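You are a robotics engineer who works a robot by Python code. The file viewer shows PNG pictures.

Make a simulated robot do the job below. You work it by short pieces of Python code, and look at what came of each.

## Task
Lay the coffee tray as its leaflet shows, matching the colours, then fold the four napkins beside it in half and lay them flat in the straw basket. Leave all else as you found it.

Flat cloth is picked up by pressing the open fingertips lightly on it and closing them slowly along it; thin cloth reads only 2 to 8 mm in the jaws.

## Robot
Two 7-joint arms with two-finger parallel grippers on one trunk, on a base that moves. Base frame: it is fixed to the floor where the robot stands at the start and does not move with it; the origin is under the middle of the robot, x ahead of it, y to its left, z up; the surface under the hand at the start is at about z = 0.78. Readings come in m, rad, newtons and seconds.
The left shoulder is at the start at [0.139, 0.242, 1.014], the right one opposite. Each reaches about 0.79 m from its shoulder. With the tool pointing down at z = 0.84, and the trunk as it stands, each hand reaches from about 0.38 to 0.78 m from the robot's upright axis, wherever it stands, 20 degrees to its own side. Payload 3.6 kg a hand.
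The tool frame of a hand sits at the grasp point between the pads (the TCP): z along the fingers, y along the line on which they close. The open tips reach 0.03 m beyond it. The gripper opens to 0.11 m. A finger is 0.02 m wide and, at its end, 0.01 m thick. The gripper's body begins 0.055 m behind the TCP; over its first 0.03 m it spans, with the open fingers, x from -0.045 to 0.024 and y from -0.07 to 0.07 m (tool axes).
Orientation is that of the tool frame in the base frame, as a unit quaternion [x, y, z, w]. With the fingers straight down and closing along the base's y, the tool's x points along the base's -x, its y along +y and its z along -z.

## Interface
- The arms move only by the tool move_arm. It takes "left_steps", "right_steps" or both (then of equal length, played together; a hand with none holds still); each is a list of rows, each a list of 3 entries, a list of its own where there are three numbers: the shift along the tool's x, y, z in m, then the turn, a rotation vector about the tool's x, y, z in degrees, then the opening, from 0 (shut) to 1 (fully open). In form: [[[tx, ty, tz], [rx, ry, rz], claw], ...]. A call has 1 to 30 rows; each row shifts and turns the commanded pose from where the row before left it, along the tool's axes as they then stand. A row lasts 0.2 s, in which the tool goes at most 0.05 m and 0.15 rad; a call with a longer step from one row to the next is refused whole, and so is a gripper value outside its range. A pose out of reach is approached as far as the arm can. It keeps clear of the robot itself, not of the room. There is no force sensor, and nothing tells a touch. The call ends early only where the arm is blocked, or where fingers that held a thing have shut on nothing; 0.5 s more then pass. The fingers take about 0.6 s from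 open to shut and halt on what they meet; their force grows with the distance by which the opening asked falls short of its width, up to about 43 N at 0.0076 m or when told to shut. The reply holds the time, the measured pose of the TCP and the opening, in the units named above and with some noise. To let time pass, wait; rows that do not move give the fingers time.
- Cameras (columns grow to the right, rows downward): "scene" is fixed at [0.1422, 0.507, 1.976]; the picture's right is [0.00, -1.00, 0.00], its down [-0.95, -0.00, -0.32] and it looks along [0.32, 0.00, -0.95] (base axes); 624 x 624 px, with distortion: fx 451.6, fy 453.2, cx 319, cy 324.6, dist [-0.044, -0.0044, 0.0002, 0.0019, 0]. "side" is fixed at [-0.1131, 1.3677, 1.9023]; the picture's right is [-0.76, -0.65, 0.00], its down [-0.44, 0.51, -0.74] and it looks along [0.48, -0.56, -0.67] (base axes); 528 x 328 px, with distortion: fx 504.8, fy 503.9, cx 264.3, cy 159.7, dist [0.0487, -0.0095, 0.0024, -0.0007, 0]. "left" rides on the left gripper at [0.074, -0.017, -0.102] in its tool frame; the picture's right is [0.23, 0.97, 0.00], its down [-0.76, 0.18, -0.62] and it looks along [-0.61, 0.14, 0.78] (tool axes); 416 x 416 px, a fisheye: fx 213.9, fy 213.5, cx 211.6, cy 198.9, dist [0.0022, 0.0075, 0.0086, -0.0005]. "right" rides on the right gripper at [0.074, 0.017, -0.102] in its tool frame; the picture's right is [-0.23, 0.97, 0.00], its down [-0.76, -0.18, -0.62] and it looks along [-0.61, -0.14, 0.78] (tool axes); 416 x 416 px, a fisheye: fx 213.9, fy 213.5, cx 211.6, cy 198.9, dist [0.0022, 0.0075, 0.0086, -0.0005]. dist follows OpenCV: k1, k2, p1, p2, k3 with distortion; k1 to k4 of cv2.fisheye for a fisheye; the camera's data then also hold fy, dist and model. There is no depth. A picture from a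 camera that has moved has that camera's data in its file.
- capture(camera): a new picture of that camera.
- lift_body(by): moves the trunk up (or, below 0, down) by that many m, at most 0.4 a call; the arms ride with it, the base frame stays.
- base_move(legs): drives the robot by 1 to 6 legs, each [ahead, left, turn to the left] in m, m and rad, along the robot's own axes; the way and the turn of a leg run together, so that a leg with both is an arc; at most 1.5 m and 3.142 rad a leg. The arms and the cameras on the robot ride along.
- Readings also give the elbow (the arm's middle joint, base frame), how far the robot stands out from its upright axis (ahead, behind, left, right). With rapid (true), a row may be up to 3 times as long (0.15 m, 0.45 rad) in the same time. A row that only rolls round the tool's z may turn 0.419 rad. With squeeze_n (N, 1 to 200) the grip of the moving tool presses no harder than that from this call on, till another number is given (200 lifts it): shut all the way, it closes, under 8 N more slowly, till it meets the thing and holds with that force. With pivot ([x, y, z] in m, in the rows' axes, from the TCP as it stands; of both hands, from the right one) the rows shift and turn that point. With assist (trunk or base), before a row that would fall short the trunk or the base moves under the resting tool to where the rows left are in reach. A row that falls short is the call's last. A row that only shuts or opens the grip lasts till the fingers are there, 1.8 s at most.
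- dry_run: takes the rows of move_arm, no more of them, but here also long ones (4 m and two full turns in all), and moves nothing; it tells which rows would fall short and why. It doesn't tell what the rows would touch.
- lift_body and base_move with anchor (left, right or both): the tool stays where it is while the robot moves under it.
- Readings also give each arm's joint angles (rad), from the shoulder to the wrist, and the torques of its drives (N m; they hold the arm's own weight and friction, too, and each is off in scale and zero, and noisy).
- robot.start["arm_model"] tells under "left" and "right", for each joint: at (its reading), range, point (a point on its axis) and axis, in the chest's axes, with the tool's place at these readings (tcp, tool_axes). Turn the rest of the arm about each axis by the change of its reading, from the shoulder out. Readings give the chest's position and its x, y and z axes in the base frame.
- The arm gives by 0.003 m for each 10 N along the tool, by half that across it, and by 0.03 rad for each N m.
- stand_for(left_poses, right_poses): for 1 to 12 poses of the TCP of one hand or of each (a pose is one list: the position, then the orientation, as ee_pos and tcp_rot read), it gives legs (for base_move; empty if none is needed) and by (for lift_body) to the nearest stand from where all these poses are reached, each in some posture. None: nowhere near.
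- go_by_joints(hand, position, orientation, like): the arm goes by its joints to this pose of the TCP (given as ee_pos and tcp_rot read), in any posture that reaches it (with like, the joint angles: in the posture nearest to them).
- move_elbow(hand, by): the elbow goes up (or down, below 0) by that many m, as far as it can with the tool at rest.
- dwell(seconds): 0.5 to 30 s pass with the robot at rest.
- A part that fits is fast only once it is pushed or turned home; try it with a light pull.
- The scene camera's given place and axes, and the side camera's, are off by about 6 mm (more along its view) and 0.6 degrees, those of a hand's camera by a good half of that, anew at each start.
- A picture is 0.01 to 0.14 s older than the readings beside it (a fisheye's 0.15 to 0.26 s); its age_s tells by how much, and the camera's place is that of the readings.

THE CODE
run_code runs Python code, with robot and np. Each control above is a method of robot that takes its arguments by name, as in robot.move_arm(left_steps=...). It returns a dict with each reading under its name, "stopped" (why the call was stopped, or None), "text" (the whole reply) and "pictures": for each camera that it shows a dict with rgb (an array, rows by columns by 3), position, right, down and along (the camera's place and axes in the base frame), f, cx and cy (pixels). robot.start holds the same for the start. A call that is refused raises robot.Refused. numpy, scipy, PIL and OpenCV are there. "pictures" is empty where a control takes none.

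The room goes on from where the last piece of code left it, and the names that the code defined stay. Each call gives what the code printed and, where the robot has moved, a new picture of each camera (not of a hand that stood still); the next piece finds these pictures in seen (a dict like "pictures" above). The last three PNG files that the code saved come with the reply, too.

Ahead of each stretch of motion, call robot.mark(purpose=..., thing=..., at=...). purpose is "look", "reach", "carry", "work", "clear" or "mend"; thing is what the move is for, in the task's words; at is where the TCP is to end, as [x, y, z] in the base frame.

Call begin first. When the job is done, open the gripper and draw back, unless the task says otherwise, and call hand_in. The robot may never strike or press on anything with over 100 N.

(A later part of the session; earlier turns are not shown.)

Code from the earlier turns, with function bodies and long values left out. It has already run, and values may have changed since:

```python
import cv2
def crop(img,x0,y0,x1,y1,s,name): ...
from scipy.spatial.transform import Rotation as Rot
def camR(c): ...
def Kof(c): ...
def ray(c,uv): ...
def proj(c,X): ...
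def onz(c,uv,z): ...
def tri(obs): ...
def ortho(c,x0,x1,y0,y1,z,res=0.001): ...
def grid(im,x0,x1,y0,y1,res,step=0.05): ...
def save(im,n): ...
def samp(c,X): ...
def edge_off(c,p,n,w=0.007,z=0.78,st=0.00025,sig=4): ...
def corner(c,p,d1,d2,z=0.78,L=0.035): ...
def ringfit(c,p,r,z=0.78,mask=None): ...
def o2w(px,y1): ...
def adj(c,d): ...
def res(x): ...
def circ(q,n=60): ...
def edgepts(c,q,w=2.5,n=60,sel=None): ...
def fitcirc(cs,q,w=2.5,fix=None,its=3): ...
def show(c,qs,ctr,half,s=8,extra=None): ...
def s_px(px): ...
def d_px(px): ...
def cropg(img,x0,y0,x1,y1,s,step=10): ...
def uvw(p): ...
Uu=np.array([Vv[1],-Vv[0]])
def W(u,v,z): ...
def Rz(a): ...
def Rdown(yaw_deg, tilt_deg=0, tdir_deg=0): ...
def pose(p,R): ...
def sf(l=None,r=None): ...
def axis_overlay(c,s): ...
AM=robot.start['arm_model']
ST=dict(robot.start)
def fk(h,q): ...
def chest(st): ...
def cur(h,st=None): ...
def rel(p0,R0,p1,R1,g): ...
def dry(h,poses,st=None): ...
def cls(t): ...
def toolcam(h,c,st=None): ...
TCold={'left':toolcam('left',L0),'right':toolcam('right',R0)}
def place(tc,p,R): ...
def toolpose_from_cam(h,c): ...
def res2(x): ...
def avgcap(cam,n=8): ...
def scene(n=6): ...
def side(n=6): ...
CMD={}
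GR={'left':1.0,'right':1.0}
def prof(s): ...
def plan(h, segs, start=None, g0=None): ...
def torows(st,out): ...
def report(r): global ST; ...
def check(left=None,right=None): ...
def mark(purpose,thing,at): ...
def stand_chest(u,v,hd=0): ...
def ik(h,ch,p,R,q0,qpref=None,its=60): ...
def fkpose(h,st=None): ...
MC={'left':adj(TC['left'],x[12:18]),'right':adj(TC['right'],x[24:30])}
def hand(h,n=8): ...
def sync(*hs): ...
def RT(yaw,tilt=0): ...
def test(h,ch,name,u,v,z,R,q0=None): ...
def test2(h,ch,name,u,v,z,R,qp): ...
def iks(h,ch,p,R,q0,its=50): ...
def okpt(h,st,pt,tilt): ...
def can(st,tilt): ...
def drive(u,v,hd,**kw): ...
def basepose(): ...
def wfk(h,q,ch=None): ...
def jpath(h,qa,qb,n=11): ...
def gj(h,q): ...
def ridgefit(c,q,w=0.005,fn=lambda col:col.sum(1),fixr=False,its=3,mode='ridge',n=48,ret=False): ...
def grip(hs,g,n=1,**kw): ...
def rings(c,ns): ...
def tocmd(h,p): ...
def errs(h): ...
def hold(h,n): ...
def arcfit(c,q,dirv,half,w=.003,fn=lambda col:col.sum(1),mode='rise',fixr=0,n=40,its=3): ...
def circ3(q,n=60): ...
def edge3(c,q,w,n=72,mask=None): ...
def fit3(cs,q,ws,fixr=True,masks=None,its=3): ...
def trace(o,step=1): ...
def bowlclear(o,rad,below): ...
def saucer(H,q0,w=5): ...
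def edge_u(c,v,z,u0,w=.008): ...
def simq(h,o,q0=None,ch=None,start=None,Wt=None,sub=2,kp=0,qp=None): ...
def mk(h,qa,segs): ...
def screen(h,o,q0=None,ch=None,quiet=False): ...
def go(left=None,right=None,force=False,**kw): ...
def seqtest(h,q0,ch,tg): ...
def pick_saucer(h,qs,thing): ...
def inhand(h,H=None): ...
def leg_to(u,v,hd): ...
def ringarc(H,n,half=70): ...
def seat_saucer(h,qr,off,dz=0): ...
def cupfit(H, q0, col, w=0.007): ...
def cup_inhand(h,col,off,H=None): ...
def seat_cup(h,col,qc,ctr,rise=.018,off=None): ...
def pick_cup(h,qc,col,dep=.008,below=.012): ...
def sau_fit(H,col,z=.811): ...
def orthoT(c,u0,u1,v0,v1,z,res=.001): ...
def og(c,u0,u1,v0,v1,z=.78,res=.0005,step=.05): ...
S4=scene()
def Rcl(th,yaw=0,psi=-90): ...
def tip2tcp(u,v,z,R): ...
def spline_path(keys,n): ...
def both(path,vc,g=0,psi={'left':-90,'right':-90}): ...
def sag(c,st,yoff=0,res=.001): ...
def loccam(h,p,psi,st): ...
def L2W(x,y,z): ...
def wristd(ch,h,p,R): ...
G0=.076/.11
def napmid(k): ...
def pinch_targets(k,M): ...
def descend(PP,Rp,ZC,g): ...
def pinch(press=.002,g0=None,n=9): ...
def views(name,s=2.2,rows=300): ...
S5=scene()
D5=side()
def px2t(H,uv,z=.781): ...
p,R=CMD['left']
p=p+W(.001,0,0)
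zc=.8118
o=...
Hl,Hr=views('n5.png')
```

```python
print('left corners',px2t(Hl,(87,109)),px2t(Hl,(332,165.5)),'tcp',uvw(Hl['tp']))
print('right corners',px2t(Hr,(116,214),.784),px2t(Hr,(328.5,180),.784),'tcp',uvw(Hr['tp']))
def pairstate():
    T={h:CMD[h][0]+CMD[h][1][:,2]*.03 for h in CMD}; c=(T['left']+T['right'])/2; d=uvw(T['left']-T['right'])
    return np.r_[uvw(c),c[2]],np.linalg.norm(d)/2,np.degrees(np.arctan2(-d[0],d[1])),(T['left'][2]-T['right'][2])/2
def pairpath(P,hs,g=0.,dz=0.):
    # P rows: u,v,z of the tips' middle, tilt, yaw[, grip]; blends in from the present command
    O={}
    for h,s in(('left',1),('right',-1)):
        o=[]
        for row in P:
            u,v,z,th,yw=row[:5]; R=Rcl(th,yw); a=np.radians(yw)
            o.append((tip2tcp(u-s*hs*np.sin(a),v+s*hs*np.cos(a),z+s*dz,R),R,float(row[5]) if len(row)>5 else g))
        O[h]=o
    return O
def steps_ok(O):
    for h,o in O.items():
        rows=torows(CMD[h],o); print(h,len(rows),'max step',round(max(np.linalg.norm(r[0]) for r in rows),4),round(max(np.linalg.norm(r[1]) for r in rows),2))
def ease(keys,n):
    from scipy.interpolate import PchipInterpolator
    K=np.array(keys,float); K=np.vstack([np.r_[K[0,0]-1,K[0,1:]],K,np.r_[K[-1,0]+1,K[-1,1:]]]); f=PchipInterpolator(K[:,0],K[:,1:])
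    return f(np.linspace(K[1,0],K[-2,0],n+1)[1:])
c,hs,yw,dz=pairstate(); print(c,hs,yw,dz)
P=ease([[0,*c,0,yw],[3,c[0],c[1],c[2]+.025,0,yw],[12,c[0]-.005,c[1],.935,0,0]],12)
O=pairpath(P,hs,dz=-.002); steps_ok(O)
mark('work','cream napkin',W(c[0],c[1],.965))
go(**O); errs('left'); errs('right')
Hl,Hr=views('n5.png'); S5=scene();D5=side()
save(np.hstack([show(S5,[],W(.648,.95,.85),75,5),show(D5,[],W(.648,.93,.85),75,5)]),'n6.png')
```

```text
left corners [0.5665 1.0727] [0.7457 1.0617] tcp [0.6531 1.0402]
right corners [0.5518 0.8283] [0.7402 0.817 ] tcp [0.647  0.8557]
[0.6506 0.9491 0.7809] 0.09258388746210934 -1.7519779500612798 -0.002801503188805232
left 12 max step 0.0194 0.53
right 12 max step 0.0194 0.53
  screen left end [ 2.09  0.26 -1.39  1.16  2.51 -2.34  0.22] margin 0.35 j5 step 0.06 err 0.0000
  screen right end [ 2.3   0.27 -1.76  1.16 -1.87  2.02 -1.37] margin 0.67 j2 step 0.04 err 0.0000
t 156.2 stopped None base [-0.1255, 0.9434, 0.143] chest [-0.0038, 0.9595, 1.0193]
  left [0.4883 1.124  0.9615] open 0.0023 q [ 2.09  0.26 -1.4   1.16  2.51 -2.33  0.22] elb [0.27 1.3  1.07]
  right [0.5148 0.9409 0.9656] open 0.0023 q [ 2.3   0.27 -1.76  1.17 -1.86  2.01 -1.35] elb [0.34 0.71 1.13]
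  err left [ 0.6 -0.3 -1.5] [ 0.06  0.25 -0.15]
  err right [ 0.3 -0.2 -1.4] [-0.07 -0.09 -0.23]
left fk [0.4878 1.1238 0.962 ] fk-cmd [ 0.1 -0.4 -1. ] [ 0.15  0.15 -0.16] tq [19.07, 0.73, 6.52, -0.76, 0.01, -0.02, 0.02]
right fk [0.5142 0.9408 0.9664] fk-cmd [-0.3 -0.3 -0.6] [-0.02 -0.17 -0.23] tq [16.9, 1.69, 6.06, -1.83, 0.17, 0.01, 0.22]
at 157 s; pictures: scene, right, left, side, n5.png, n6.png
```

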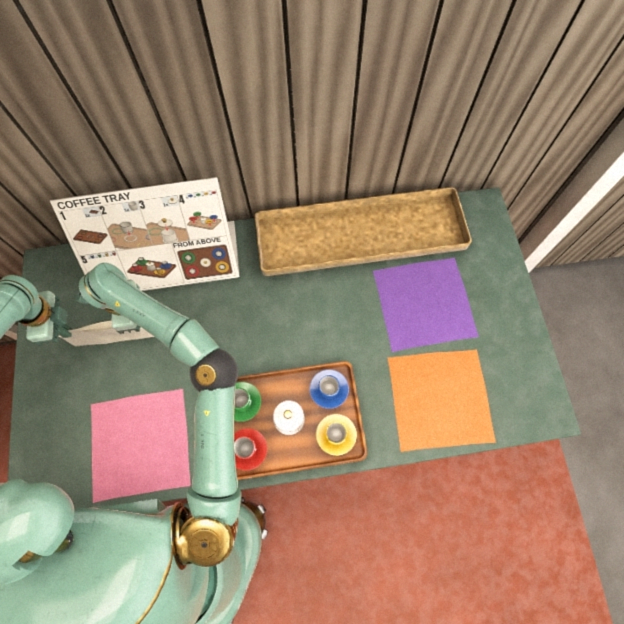

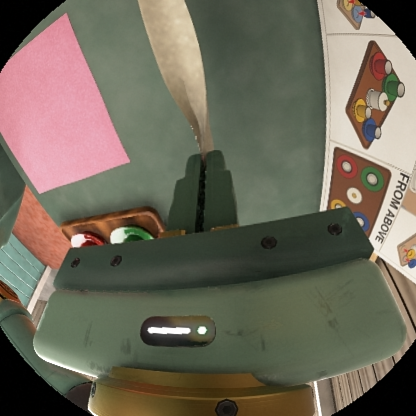

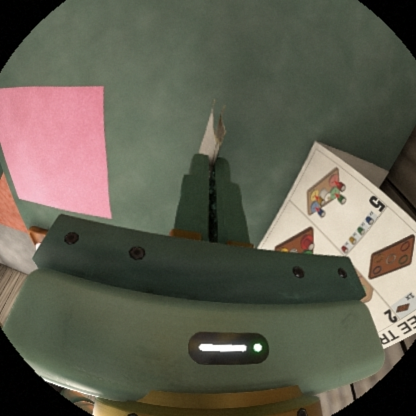

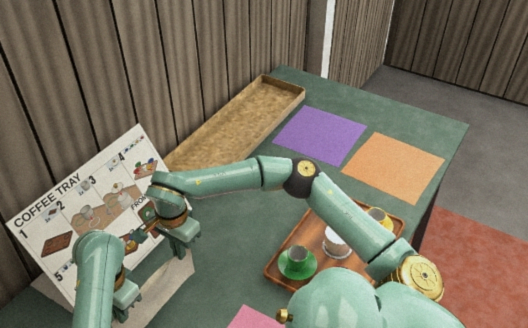

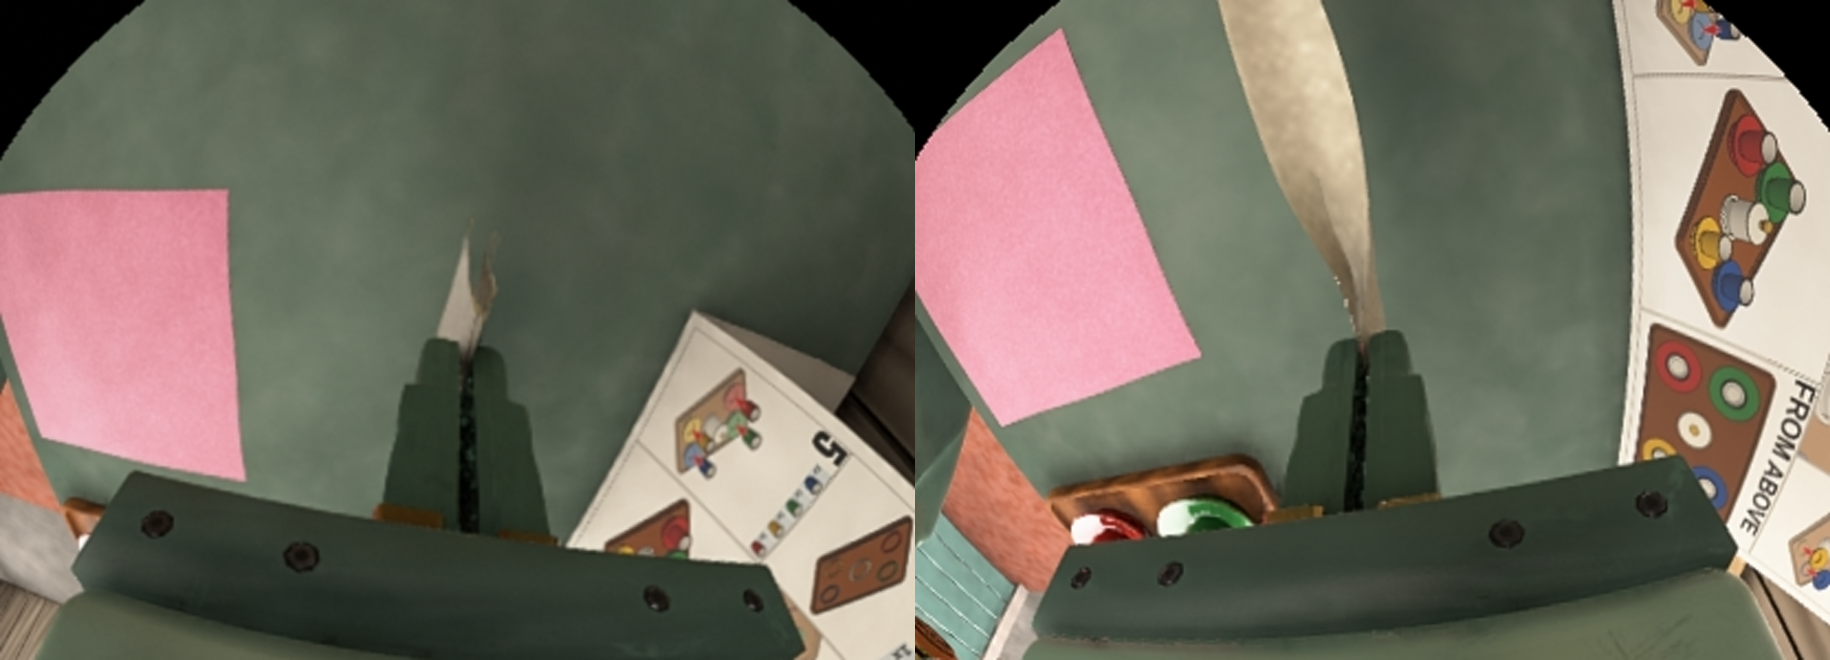

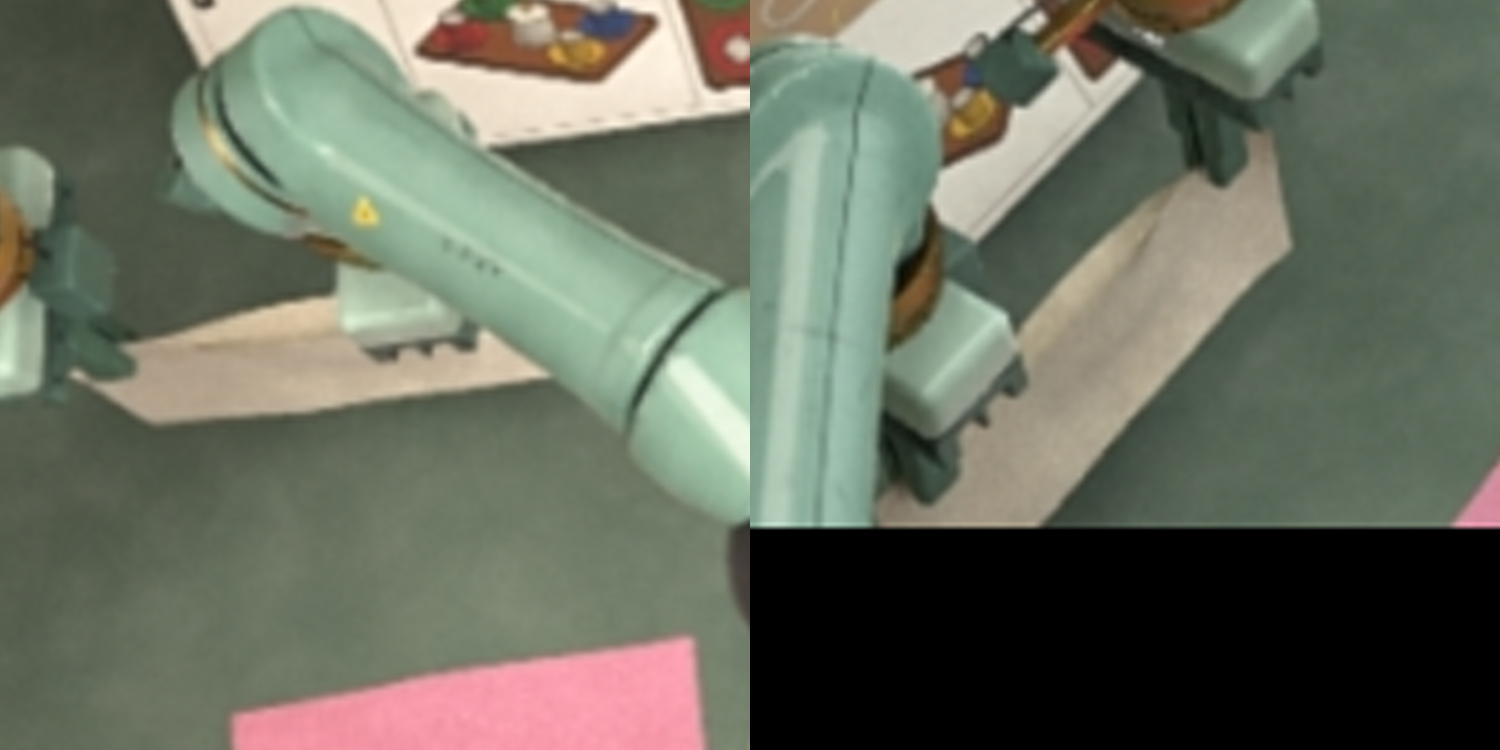

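```python
def croppx(c,ctr,half,s,px): u=proj(c,ctr)[0]; return np.array([int(u[0]-half),int(u[1]-half)])+np.array(px)/s
def onu(c,uv,u):
    d=ray(c,uv)[0]; t=(u-c['position'][:2]@Uu)/(d[:2]@Uu); X=c['position']+t*d; return np.r_[uvw(X),X[2]]
a=croppx(S5,W(.648,.95,.85),75,5,(152,425)); X,e=tri([(S5,a),(Hl,(214,99))]); print(uvw(X),X[2],e)
b=croppx(D5,W(.648,.93,.85),75,5,(542,247))
for u in(.64,.645,.65): print(onu(S5,a,u),onu(D5,b,u),onu(D5,croppx(D5,W(.648,.93,.85),75,5,(520,133)),u))
print(pairstate())
```

```text
[0.642 1.072] 0.8452140460908352 [array([ 0.3, -0.8]), array([-1.7, -1.3])]
[0.64   1.0728 0.845 ] [0.64   0.8202 0.8267] [0.64   0.8232 0.9224]
[0.645  1.0797 0.8318] [0.645  0.8152 0.8169] [0.645  0.8182 0.9135]
[0.65   1.0867 0.8185] [0.65   0.8102 0.8072] [0.65   0.8133 0.9047]
(array([0.6456, 0.9491, 0.935 ]), np.float64(0.09258388746210937), np.float64(-1.5029533877692997e-14), np.float64(-0.0020000000000000018))
at 157 s; pictures: none, as the robot has not moved
```

```python
# finger outline from the start picture of the right camera (tool frame, face x=+0.0095)
mc=dict(MC['right'])
def ontoolx(mc,uv,x=.0095):
    d=ray(mc,uv)[0]; return mc['position']+d*(x-mc['position'][0])/d[0]
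u=proj(TCold['right'],[0,.055,.01])[0]; o=np.array([int(u[0]-40),int(u[1]-40)])
for px in((242,100),(335,83),(370,100),(485,245),(565,250),(640,322),(715,430)): print(px,ontoolx(mc,o+np.array(px)/9))
mark('carry','cream napkin',W(.858,.395,.82))
r=drive(.015,.395,0)
print(pairstate())
Hl,Hr=views('n5.png'); S5=scene()
```

```text
(242, 100) [0.0095 0.0555 0.0295]
(335, 83) [0.0095 0.0633 0.03  ]
(370, 100) [0.0095 0.0647 0.0262]
(485, 245) [0.0095 0.0643 0.0024]
(565, 250) [0.0095 0.0692 0.0003]
(640, 322) [ 0.0095  0.07   -0.0094]
(715, 430) [ 0.0095  0.0692 -0.0212]
t 159.8 stopped None base [-0.04, 0.3977, 0.149] chest [0.0777, 0.414, 1.0193]
  left [0.5701 0.5777 0.9614] open 0.0023 q [ 2.09  0.26 -1.4   1.16  2.51 -2.33  0.22] elb [0.35 0.75 1.07]
  right [0.5961 0.3945 0.9655] open 0.0023 q [ 2.3   0.27 -1.76  1.17 -1.86  2.01 -1.35] elb [0.42 0.16 1.12]
base in table frame [0.0149 0.3983 0.0333]
(array([0.6469, 0.3965, 0.9337]), np.float64(0.09254029943201839), np.float64(-0.1948734725094249), np.float64(-0.0017570595081289886))
at 160 s; pictures: scene, right, left, side, n5.png
```

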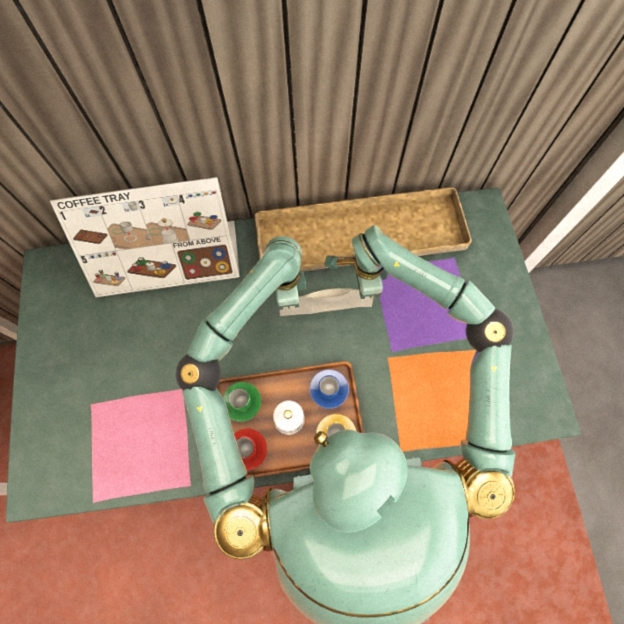

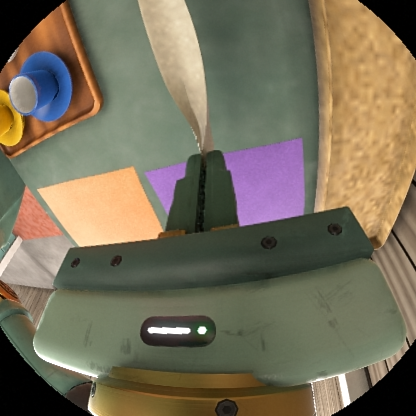

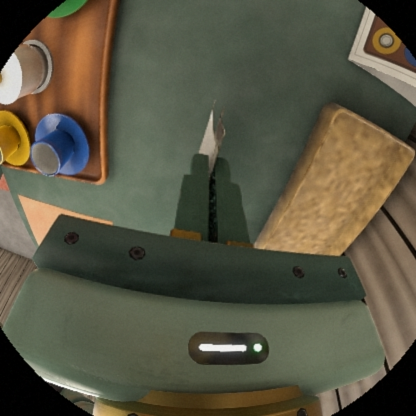

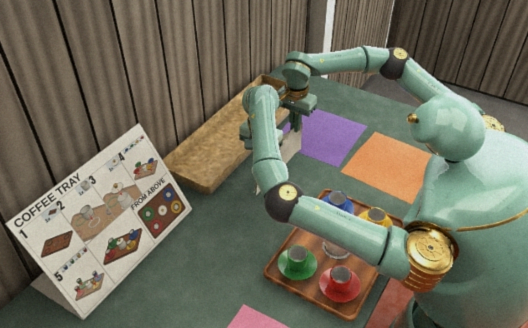

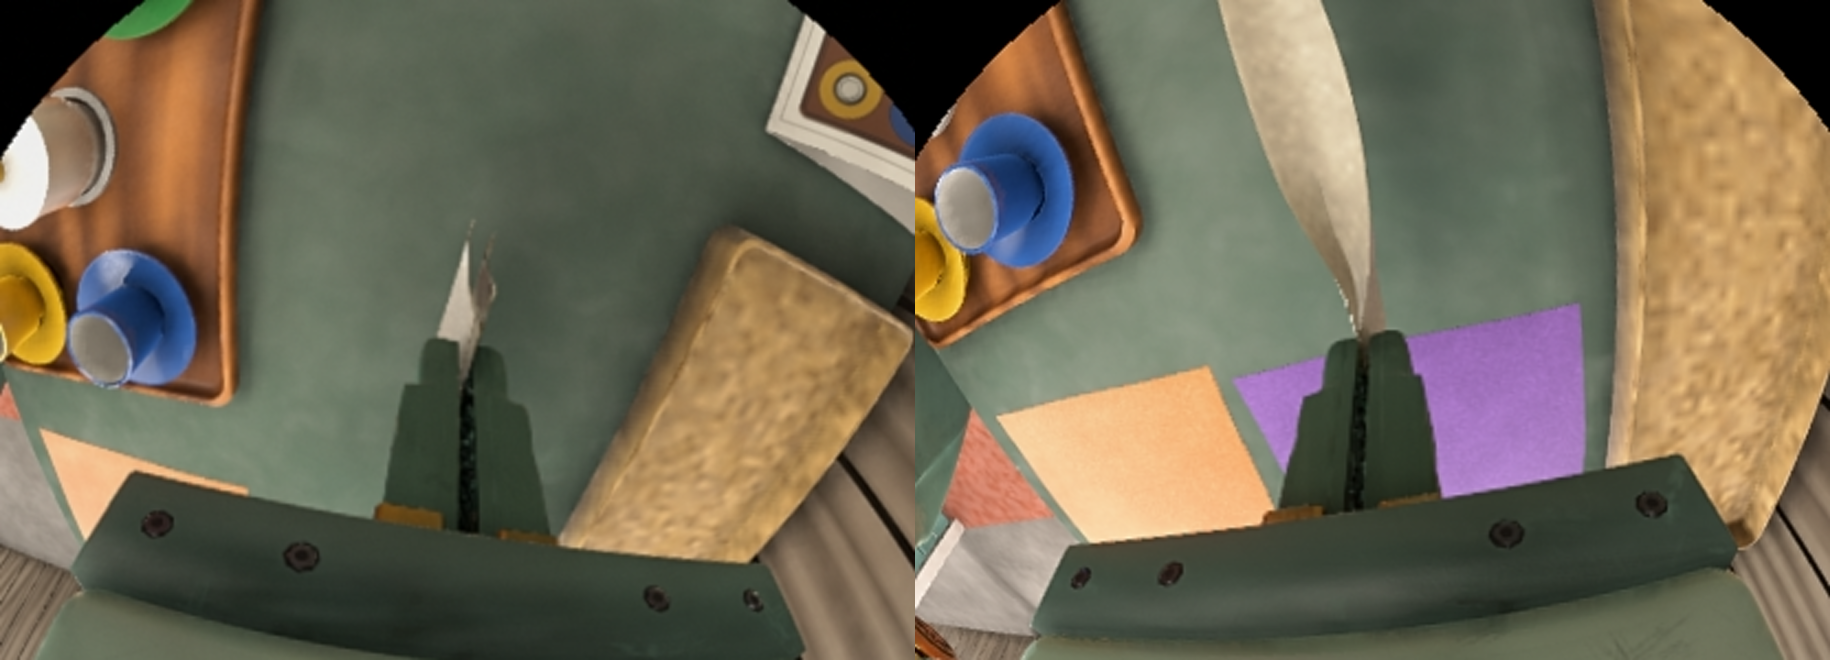

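```python
save(np.vstack([np.hstack([og(c,.76,1.02,.26,.60,z,.0006,.02) for c in(S4,Hl,Hr)]) for z in(.817,.783)]),'n9.png')
def gripper_clear(u,z,th,gap):
    t=np.radians(th); ax=np.array([np.sin(t),-np.cos(t)]); dn=np.array([-np.cos(t),-np.sin(t)]); tip=np.array([u,z])
    prof_=[(0,gap/2),(0,gap/2+.009),(.028,gap/2+.009),(.03,gap/2+.0145),(.085,gap/2+.0145),(.085,.07),(.17,.07)]
    pts=[]
    for (a0,b0),(a1,b1) in zip(prof_[:-1],prof_[1:]):
        for s in np.linspace(0,1,15): pts.append(tip-ax*(a0+(a1-a0)*s)+dn*(b0+(b1-b0)*s))
    pts=np.array(pts); dw=np.hypot(np.maximum(0,np.maximum(pts[:,0]-.804,.795-pts[:,0])),np.maximum(0,pts[:,1]-.818))
    return round(dw.min(),4),round(pts[:,1].min(),4)
c,hs,yw,dz=pairstate(); vc=.396
PA=ease([[0,*c,0,yw],[6,.79,vc,.938,38,0],[10,.905,vc,.932,66,0],[14,.943,vc,.897,76,0]],16)
OA=pairpath(PA,hs,dz=-.002); steps_ok(OA)
PB=ease([[0,.943,vc,.897,76,0],[2.5,.941,vc,.876,76,0],[5,.925,vc,.862,66,0],[8,.90,vc,.843,54,0],[11,.875,vc,.820,44,0],[13,.859,vc,.802,38,0],[15,.853,vc,.795,36,0]],15)
OB_=pairpath(PB,hs,dz=-.002)
for row in PB: print(np.round(row,3),gripper_clear(row[0],row[2],row[3],.003))
print('release',gripper_clear(.853,.799,36,.016))
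for h in OA: ok,Qs=screen(h,OA[h]+OB_[h]); print(Qs[14:22])
print(check(**{h:OA[h]+OB_[h][:14] for h in OA}))
```

```text
left 16 max step 0.0271 7.35
right 16 max step 0.0271 7.35
[ 0.943  0.396  0.891 76.     0.   ] (np.float64(0.0346), np.float64(0.8439))
[ 0.942  0.396  0.88  76.     0.   ] (np.float64(0.024), np.float64(0.833))
[ 0.939  0.396  0.873 75.28   0.   ] (np.float64(0.0176), np.float64(0.8268))
[ 0.933  0.396  0.867 70.96   0.   ] (np.float64(0.019), np.float64(0.829))
[ 0.925  0.396  0.862 66.     0.   ] (np.float64(0.0195), np.float64(0.8326))
[ 0.917  0.396  0.856 61.919  0.   ] (np.float64(0.017), np.float64(0.8342))
[ 0.909  0.396  0.85  57.838  0.   ] (np.float64(0.0177), np.float64(0.8357))
[ 0.9    0.396  0.843 54.     0.   ] (np.float64(0.019), np.float64(0.8345))
[ 0.892  0.396  0.836 50.491  0.   ] (np.float64(0.0224), np.float64(0.8277))
[ 0.883  0.396  0.828 47.183  0.   ] (np.float64(0.0272), np.float64(0.8204))
[ 0.875  0.396  0.82  44.     0.   ] (np.float64(0.0309), np.float64(0.8127))
[ 0.866  0.396  0.81  40.588  0.   ] (np.float64(0.026), np.float64(0.8033))
[ 0.859  0.396  0.802 38.     0.   ] (np.float64(0.0175), np.float64(0.7955))
[ 0.855  0.396  0.797 36.625  0.   ] (np.float64(0.0125), np.float64(0.791))
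[ 0.853  0.396  0.795 36.     0.   ] (np.float64(0.0103), np.float64(0.7888))
release (np.float64(0.0062), np.float64(0.789))
  screen left end [ 1.74  0.01 -1.23  0.61  1.19 -1.28 -0.58] margin 0.35 j2 step 0.20 err 0.0000
[[ 1.7898  0.0352 -1.4121  0.624   0.4779 -0.7374 -0.2035]
 [ 1.7768 -0.0125 -1.435   0.5156  0.3904 -0.644  -0.1637]
 [ 1.7722 -0.0378 -1.4459  0.4594  0.3542 -0.6005 -0.1467]
 [ 1.7637 -0.0412 -1.4504  0.4516  0.3366 -0.5921 -0.1315]
 [ 1.7472 -0.0465 -1.4585  0.4399  0.3021 -0.5787 -0.1005]
 [ 1.7372 -0.0371 -1.4569  0.4603  0.3097 -0.5926 -0.101 ]
 [ 1.7436 -0.0066 -1.4285  0.5291  0.4704 -0.6717 -0.2228]
 [ 1.7529  0.0114 -1.3966  0.5721  0.6295 -0.7581 -0.3356]]
  screen right end [ 1.93  0.04 -1.84  0.64 -2.05  1.08 -1.12] margin 0.00 j5 step 0.16 err 0.0075
[[ 1.886   0.0564 -1.7016  0.6484 -2.8623  0.7048 -0.4262]
 [ 1.8684  0.0093 -1.7601  0.5493 -2.8623  0.6238 -0.3254]
 [ 1.8647 -0.0153 -1.808   0.5    -2.8623  0.5851 -0.2726]
 [ 1.8628 -0.0203 -1.8454  0.494  -2.8623  0.5758 -0.2357]
 [ 1.8544 -0.0276 -1.896   0.4855 -2.8623  0.5634 -0.1754]
 [ 1.8538 -0.0216 -1.9185  0.5037 -2.8623  0.5712 -0.1652]
 [ 1.8808  0.0043 -1.9168  0.5636 -2.7179  0.6145 -0.3118]
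 [ 1.9056  0.0216 -1.9079  0.602  -2.5572  0.6648 -0.4759]]
every row is in reach
at 160 s; pictures: scene, side, n9.png
```

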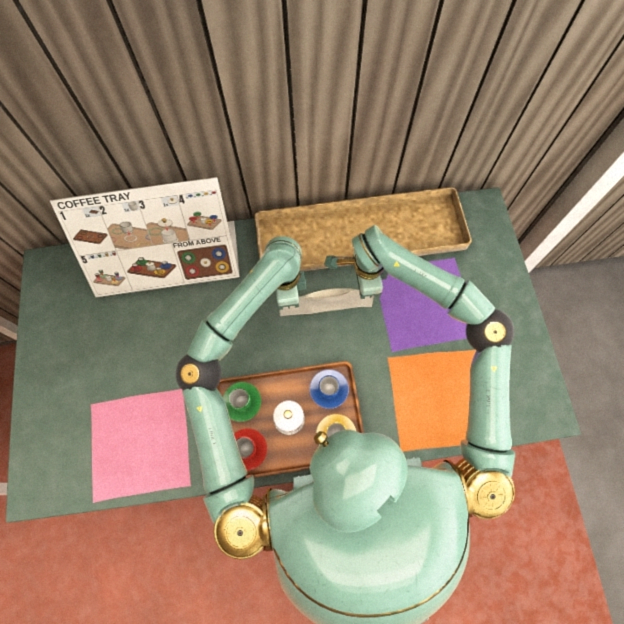

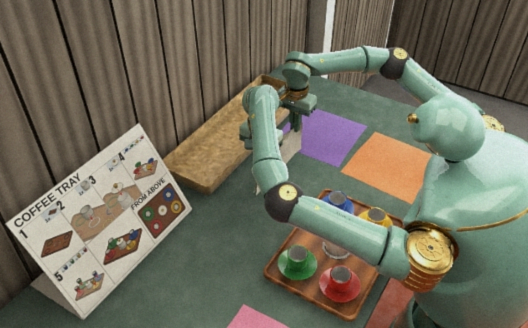

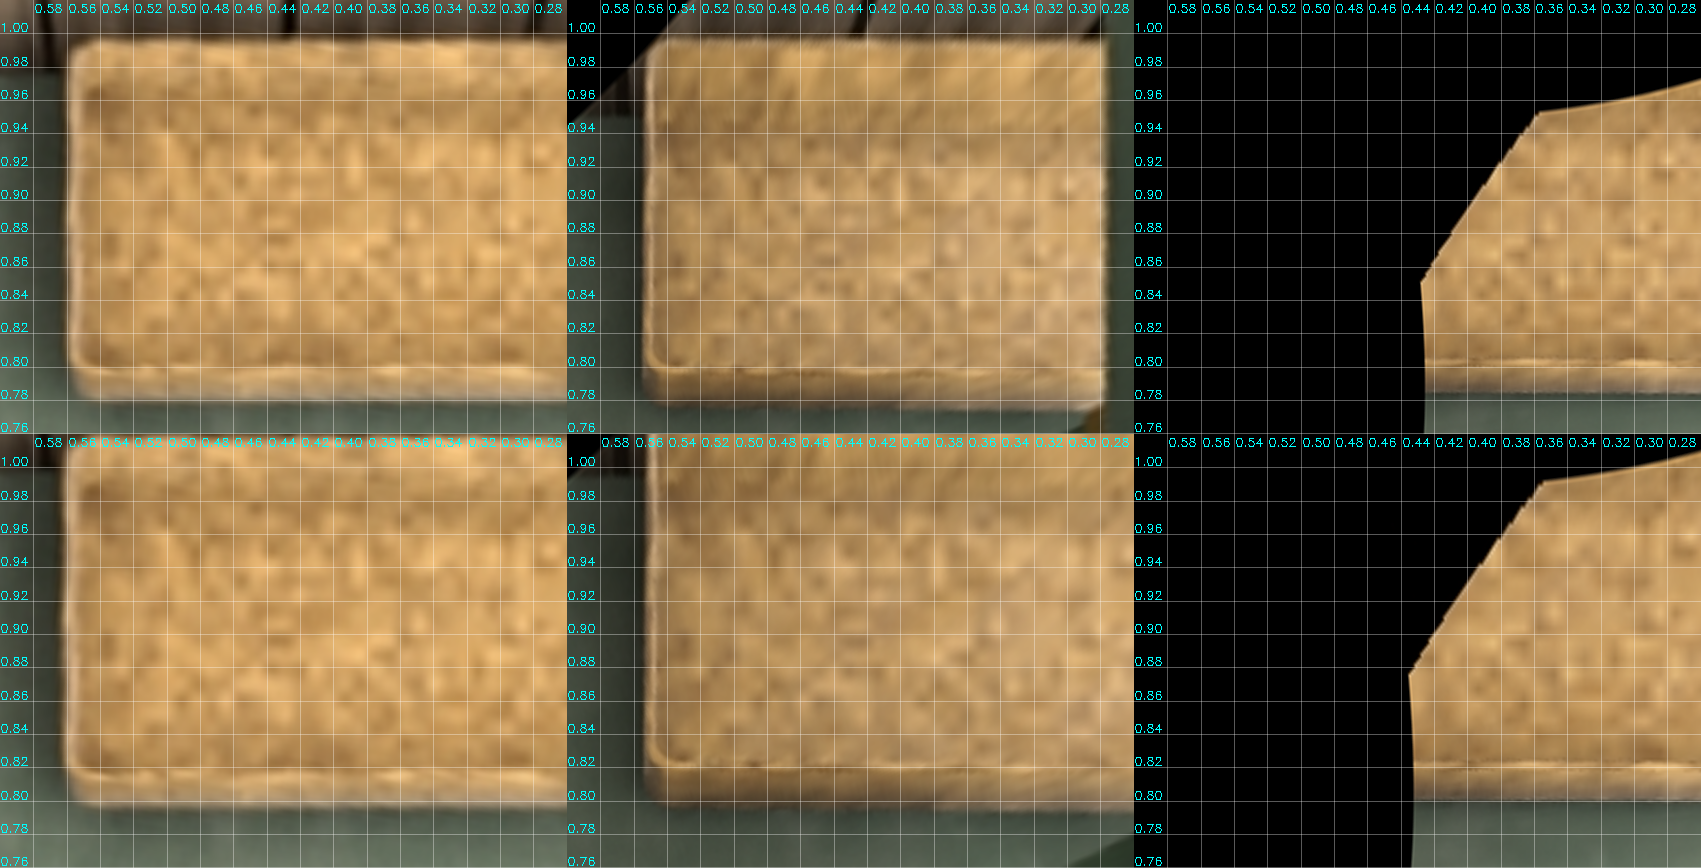

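```python
print(pairstate())
print({k:(v if not hasattr(v,'shape') else v.round(3)) for k,v in ST.items()} if False else list(ST.keys()))
```

```text
(array([0.6469, 0.3965, 0.9337]), np.float64(0.09254029943201839), np.float64(-0.1948734725094249), np.float64(-0.0017570595081289886))
['stopped', 'text', 't', 'left_ee_pos', 'left_tcp_rot', 'left_opening', 'left_joint angles', 'left_joint torques', 'left_elbow', 'right_ee_pos', 'right_tcp_rot', 'right_opening', 'right_joint angles', 'right_joint torques', 'right_elbow', 'trunk travel left (down, up)', 'robot x, y, heading', 'stands out', 'chest position', 'chest axes', 'pictures', 'arm_model', "left joints allow a turn about the tool's z of", "right joints allow a turn about the tool's z of"]
at 160 s; pictures: none, as the robot has not moved
```

```python
print(PA.round(3)); print(PB.round(3)); print(hs)
S=scene(); D=side()
save(np.hstack([cv2.resize(S['rgb'],None,fx=1.3,fy=1.3),cv2.resize(D['rgb'],(1305,811))]),'n1_both.png')
views('n1_hands.png',2,416)
```

```text
[[ 0.652  0.396  0.934  1.462 -0.184]
 [ 0.667  0.396  0.935  5.4   -0.155]
 [ 0.688  0.396  0.935 11.146 -0.116]
 [ 0.714  0.396  0.936 18.03  -0.073]
 [ 0.742  0.396  0.937 25.383 -0.035]
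 [ 0.769  0.396  0.938 32.536 -0.008]
 [ 0.793  0.396  0.938 38.849  0.   ]
 [ 0.82   0.396  0.938 45.437  0.   ]
 [ 0.849  0.396  0.936 52.5    0.   ]
 [ 0.877  0.396  0.935 59.121  0.   ]
 [ 0.899  0.396  0.933 64.386  0.   ]
 [ 0.912  0.396  0.93  67.84   0.   ]
 [ 0.924  0.396  0.921 70.914  0.   ]
 [ 0.934  0.396  0.91  73.519  0.   ]
 [ 0.94   0.396  0.901 75.325  0.   ]
 [ 0.943  0.396  0.897 76.     0.   ]]
[[ 0.943  0.396  0.891 76.     0.   ]
 [ 0.942  0.396  0.88  76.     0.   ]
 [ 0.939  0.396  0.873 75.28   0.   ]
 [ 0.933  0.396  0.867 70.96   0.   ]
 [ 0.925  0.396  0.862 66.     0.   ]
 [ 0.917  0.396  0.856 61.919  0.   ]
 [ 0.909  0.396  0.85  57.838  0.   ]
 [ 0.9    0.396  0.843 54.     0.   ]
 [ 0.892  0.396  0.836 50.491  0.   ]
 [ 0.883  0.396  0.828 47.183  0.   ]
 [ 0.875  0.396  0.82  44.     0.   ]
 [ 0.866  0.396  0.81  40.588  0.   ]
 [ 0.859  0.396  0.802 38.     0.   ]
 [ 0.855  0.396  0.797 36.625  0.   ]
 [ 0.853  0.396  0.795 36.     0.   ]]
0.09254029943201839
at 160 s; pictures: n1_hands.png
```

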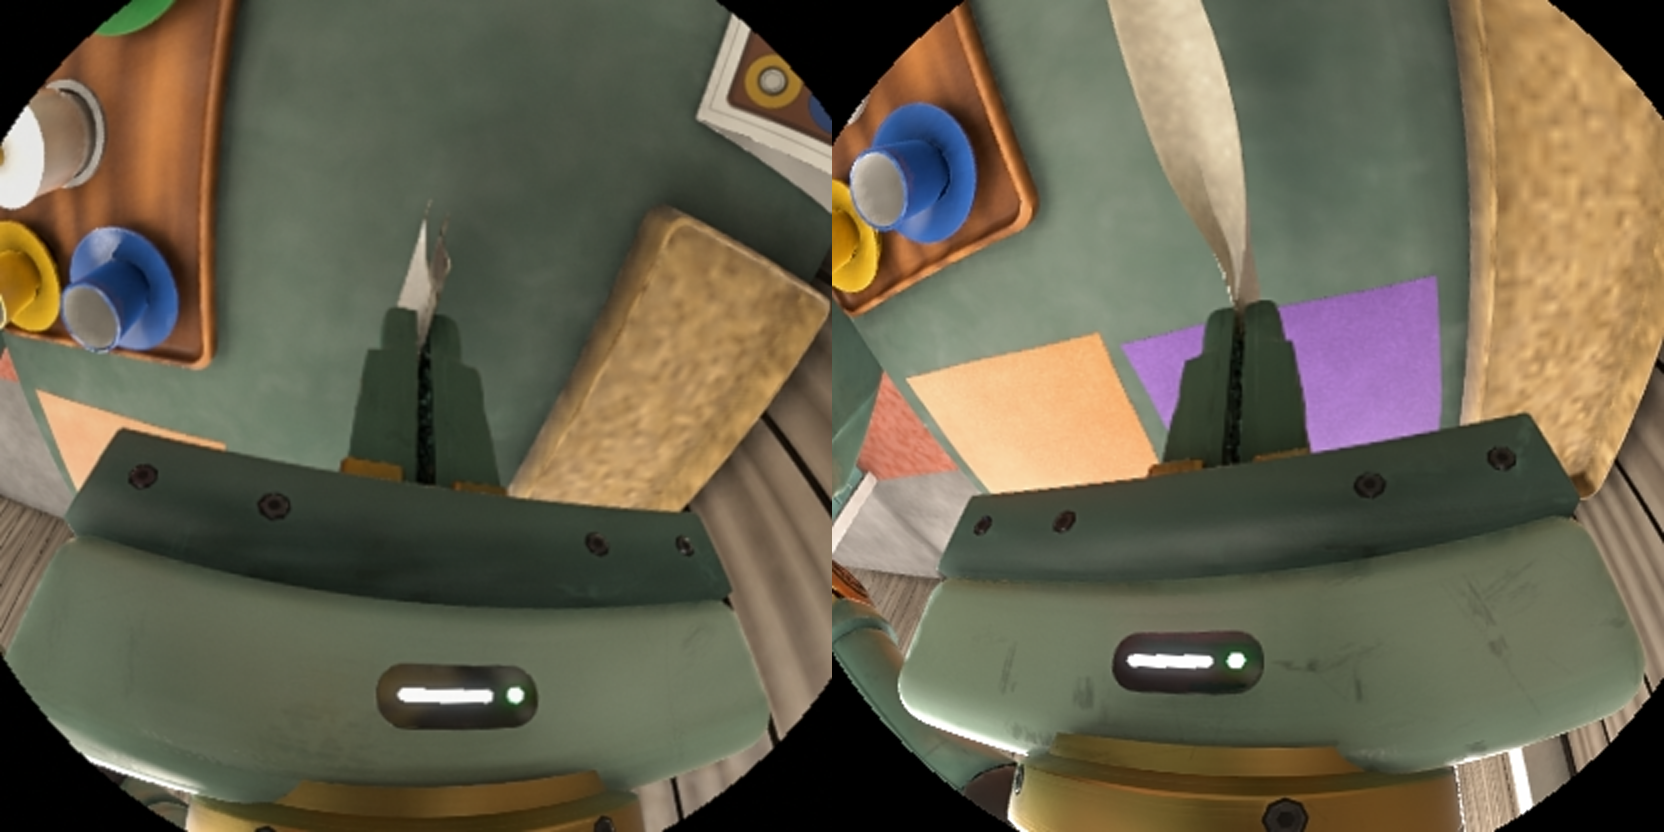

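```python
save(cv2.resize(S['rgb'],None,fx=1.6,fy=1.6,interpolation=cv2.INTER_CUBIC),'n2_scene.png')
save(cv2.resize(D['rgb'],None,fx=2.5,fy=2.5,interpolation=cv2.INTER_CUBIC),'n2_side.png')
for h in OA:
    ok,Qs=screen(h,OA[h]+OB_[h])
    print(Qs[::3].round(2))
print(AM['right']['range'])
```

```text
screen left end [ 1.74  0.01 -1.23  0.61  1.19 -1.28 -0.58] margin 0.35 j2 step 0.20 err 0.0000
[[ 2.09  0.26 -1.4   1.16  2.51 -2.33  0.22]
 [ 2.04  0.26 -1.3   1.18  2.2  -2.22  0.11]
 [ 1.93  0.25 -1.22  1.19  1.61 -1.87 -0.11]
 [ 1.86  0.21 -1.27  1.08  1.1  -1.41 -0.27]
 [ 1.82  0.12 -1.36  0.82  0.69 -0.96 -0.28]
 [ 1.78 -0.01 -1.44  0.52  0.39 -0.64 -0.16]
 [ 1.75 -0.05 -1.46  0.44  0.3  -0.58 -0.1 ]
 [ 1.75  0.01 -1.4   0.57  0.63 -0.76 -0.34]
 [ 1.76  0.03 -1.32  0.63  0.91 -0.98 -0.49]
 [ 1.75  0.03 -1.26  0.64  1.08 -1.16 -0.55]
 [ 1.74  0.02 -1.23  0.61  1.19 -1.28 -0.58]]
  screen right end [ 1.93  0.04 -1.84  0.64 -2.05  1.08 -1.12] margin 0.00 j5 step 0.16 err 0.0075
[[ 2.3   0.27 -1.76  1.17 -1.86  2.01 -1.35]
 [ 2.29  0.28 -1.74  1.18 -1.95  1.85 -1.27]
 [ 2.22  0.29 -1.72  1.2  -2.18  1.52 -1.06]
 [ 2.1   0.25 -1.72  1.09 -2.46  1.18 -0.83]
 [ 1.97  0.14 -1.7   0.83 -2.73  0.87 -0.59]
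 [ 1.87  0.01 -1.76  0.55 -2.86  0.62 -0.33]
 [ 1.85 -0.03 -1.9   0.49 -2.86  0.56 -0.18]
 [ 1.91  0.02 -1.91  0.6  -2.56  0.66 -0.48]
 [ 1.94  0.05 -1.88  0.66 -2.28  0.82 -0.79]
 [ 1.94  0.05 -1.85  0.66 -2.13  0.97 -0.99]
 [ 1.93  0.04 -1.84  0.64 -2.05  1.07 -1.11]]
[[-1.15192, 2.96706], [-0.40143, 2.56563], [-2.56563, 2.56563], [0.03491, 2.51327], [-2.86234, 2.86234], [-2.86234, 2.86234], [-3.00197, 3.00197]]
at 160 s; pictures: n2_scene.png, n2_side.png
```

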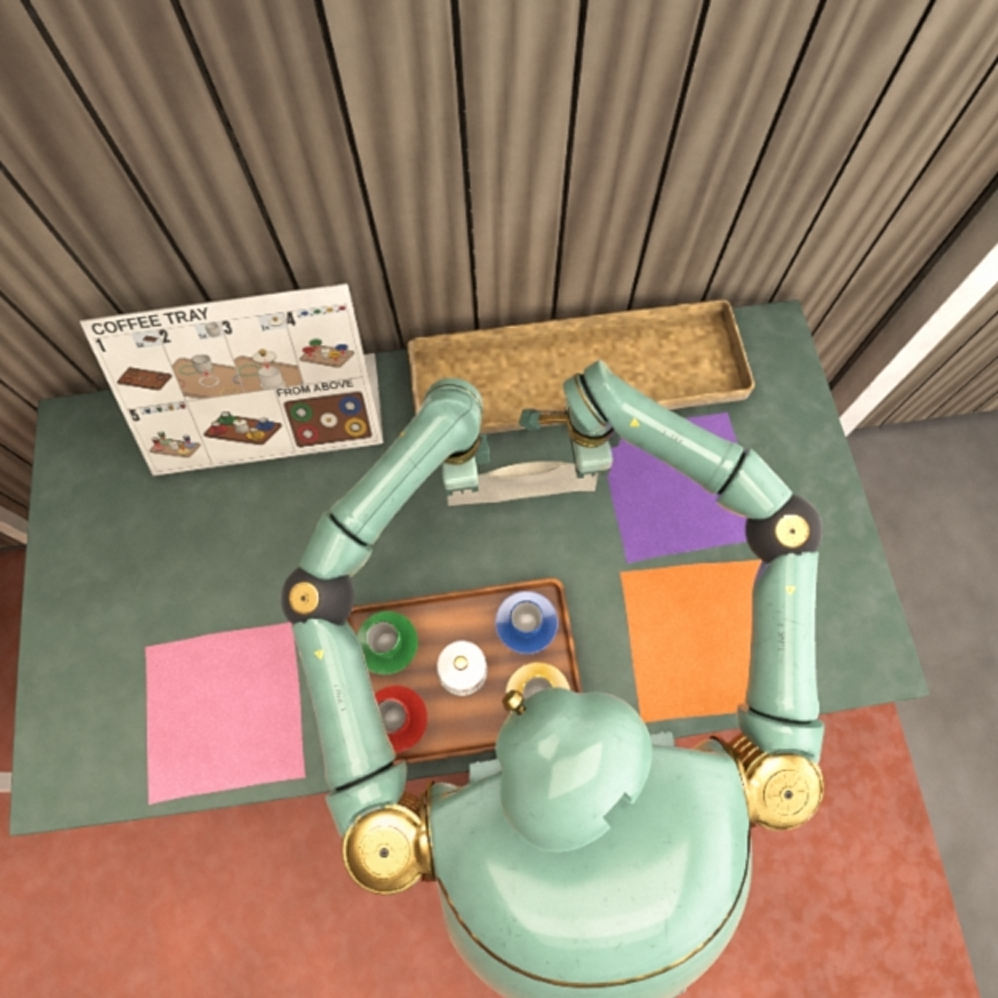

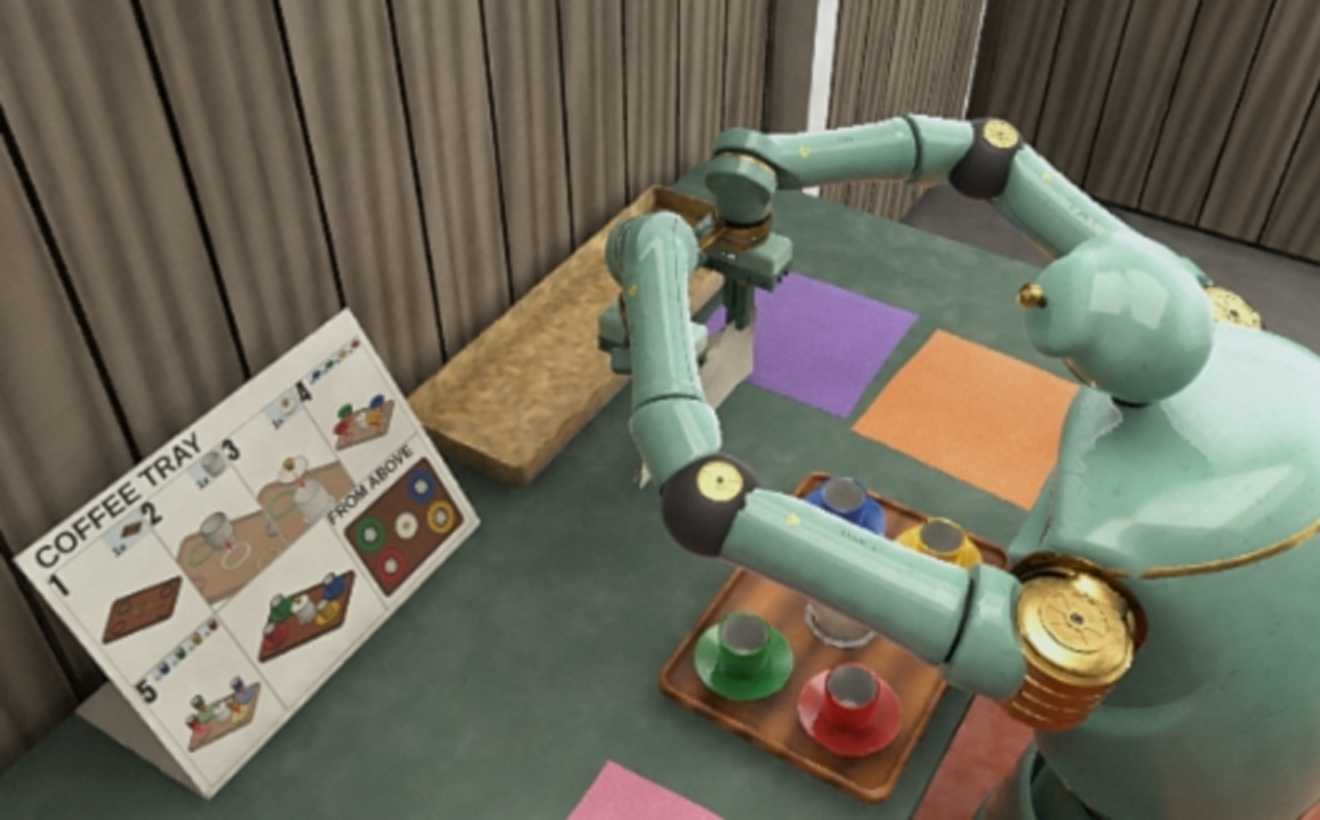

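```python
def nullmove(h,q,dq3,ch=None):
    cp,cR=ch or chest(ST); q=np.array(q,float); p0,R0,_,_=fk(h,q)
    for s in range(40):
        pp,RR,pts,ax=fk(h,q); e=np.r_[p0-pp,.2*Rot.from_matrix(R0@RR.T).as_rotvec()]
        J=np.vstack([np.cross(ax,pp-pts).T,.2*ax.T]); n=np.linalg.svd(J)[2][-1]
        q=q+np.linalg.pinv(J)@e+(n/n[2]*dq3/30 if s<30 else 0)
    return q,cp+cR@fk(h,q)[2][3]
qr=ST['right_joint angles']
for d in(0,-.1,-.2,-.3,-.4,-.5):
    q,el=nullmove('right',qr,d); print(d,q.round(2),'elbow',el.round(3))
    screen('right',OA['right']+OB_['right'],q0=q)
print(ST['right_elbow'])
```

```text
0 [ 2.3   0.27 -1.76  1.17 -1.86  2.01 -1.35] elbow [0.423 0.164 1.125]
  screen right end [ 1.93  0.04 -1.84  0.64 -2.05  1.08 -1.12] margin 0.00 j5 step 0.16 err 0.0075
-0.1 [ 2.36  0.26 -1.87  1.17 -1.74  1.93 -1.34] elbow [0.418 0.166 1.138]
  screen right end [ 1.93  0.04 -1.84  0.64 -2.05  1.08 -1.12] margin 0.00 j5 step 0.16 err 0.0044
-0.2 [ 2.41  0.24 -1.97  1.17 -1.62  1.86 -1.33] elbow [0.412 0.17  1.151]
  screen right end [ 1.94  0.04 -1.89  0.64 -1.99  1.06 -1.11] margin 0.03 j5 step 0.17 err 0.0000
-0.3 [ 2.46  0.22 -2.07  1.17 -1.5   1.79 -1.33] elbow [0.406 0.176 1.163]
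  screen right end [ 1.98  0.02 -2.01  0.64 -1.86  1.01 -1.09] margin 0.12 j5 step 0.18 err 0.0000
-0.4 [ 2.51  0.19 -2.17  1.17 -1.38  1.73 -1.34] elbow [0.399 0.183 1.175]
  screen right end [ 2.01  0.01 -2.13  0.64 -1.73  0.96 -1.08] margin 0.23 j5 step 0.19 err 0.0000
-0.5 [ 2.56  0.15 -2.27  1.17 -1.26  1.67 -1.36] elbow [0.392 0.191 1.186]
  screen right end [ 2.04 -0.02 -2.26  0.64 -1.58  0.91 -1.07] margin 0.05 j3 step 0.22 err 0.0000
[0.4231, 0.1641, 1.1248]
at 160 s; pictures: none, as the robot has not moved
```

```python
mark('carry','cream napkin',W(.92,.396,.90))
r=robot.move_elbow(hand='right',by=.045); report(r); errs('right')
for h in OA: screen(h,OA[h]+OB_[h])
```

```text
t 161.0 stopped None base [-0.04, 0.3981, 0.149] chest [0.0783, 0.4139, 1.0186]
  left [0.5702 0.5775 0.9614] open 0.0023 q [ 2.09  0.26 -1.39  1.16  2.52 -2.34  0.22] elb [0.35 0.75 1.07]
  right [0.5962 0.3942 0.9654] open 0.0023 q [ 2.48  0.21 -2.1   1.18 -1.46  1.77 -1.33] elb [0.4  0.18 1.17]
right fk [0.5957 0.3944 0.9663] fk-cmd [ 0.1 -0.2  0.8] [ 0.   -0.1   0.04] tq [15.97, 2.36, 5.75, -3.56, 0.03, 0.05, 0.19]
  screen left end [ 1.74  0.02 -1.22  0.62  1.19 -1.29 -0.57] margin 0.36 j2 step 0.20 err 0.0000
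  screen right end [ 2.    0.02 -2.06  0.64 -1.82  0.99 -1.08] margin 0.15 j5 step 0.18 err 0.0000
at 161 s; pictures: scene, side
```

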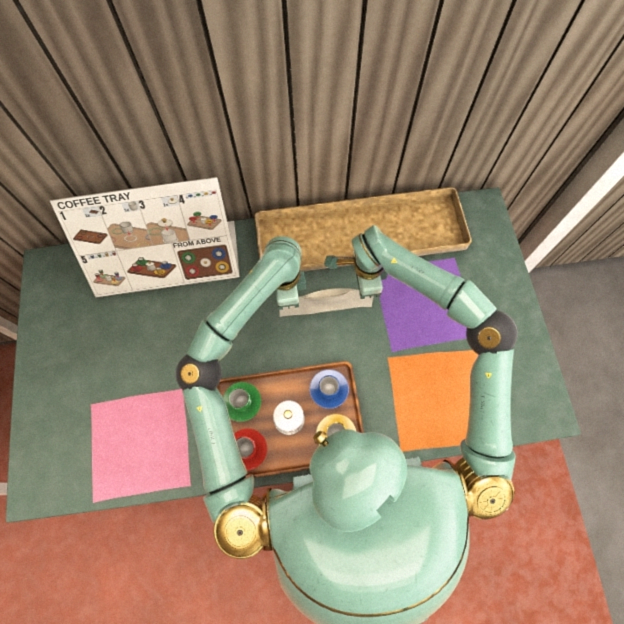

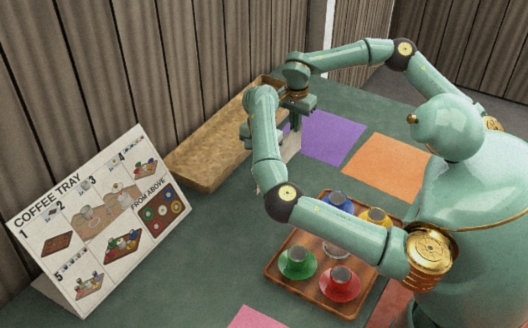

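```python
steps_ok(OA)
r=go(**OA)
Hl,Hr=views('n3_hands.png',2,416)
D=side(); save(cv2.resize(D['rgb'][40:240,120:400],None,fx=4,fy=4,interpolation=cv2.INTER_CUBIC),'n3_side.png')
S=scene(); save(cv2.resize(S['rgb'][150:350,220:480],None,fx=4,fy=4,interpolation=cv2.INTER_CUBIC),'n3_scene.png')
```

```text
left 16 max step 0.0271 7.35
right 16 max step 0.0271 7.35
  screen left end [ 1.77 -0.03 -1.43  0.48  0.35 -0.61 -0.15] margin 0.37 j2 step 0.20 err 0.0000
  screen right end [ 1.96 -0.05 -2.19  0.51 -2.65  0.53 -0.06] margin 0.21 j5 step 0.13 err 0.0000
t 166.3 stopped None base [-0.04, 0.3981, 0.149] chest [0.0779, 0.4139, 1.0194]
  left [0.834  0.6145 0.9024] open 0.0023 q [ 1.77 -0.04 -1.42  0.46  0.35 -0.6  -0.17] elb [0.37 0.66 0.97]
  right [0.8608 0.432  0.9073] open 0.0023 q [ 1.96 -0.05 -2.2   0.51 -2.65  0.53 -0.06] elb [0.43 0.26 1.01]
  err left [ 0.6 -1.4  0.1] [-0.06  0.16 -0.25]
  err right [ 0.6 -0.8  1. ] [-0.01  0.05  0.1 ]
at 167 s; pictures: scene, right, left, side, n3_hands.png, n3_side.png, n3_scene.png
```

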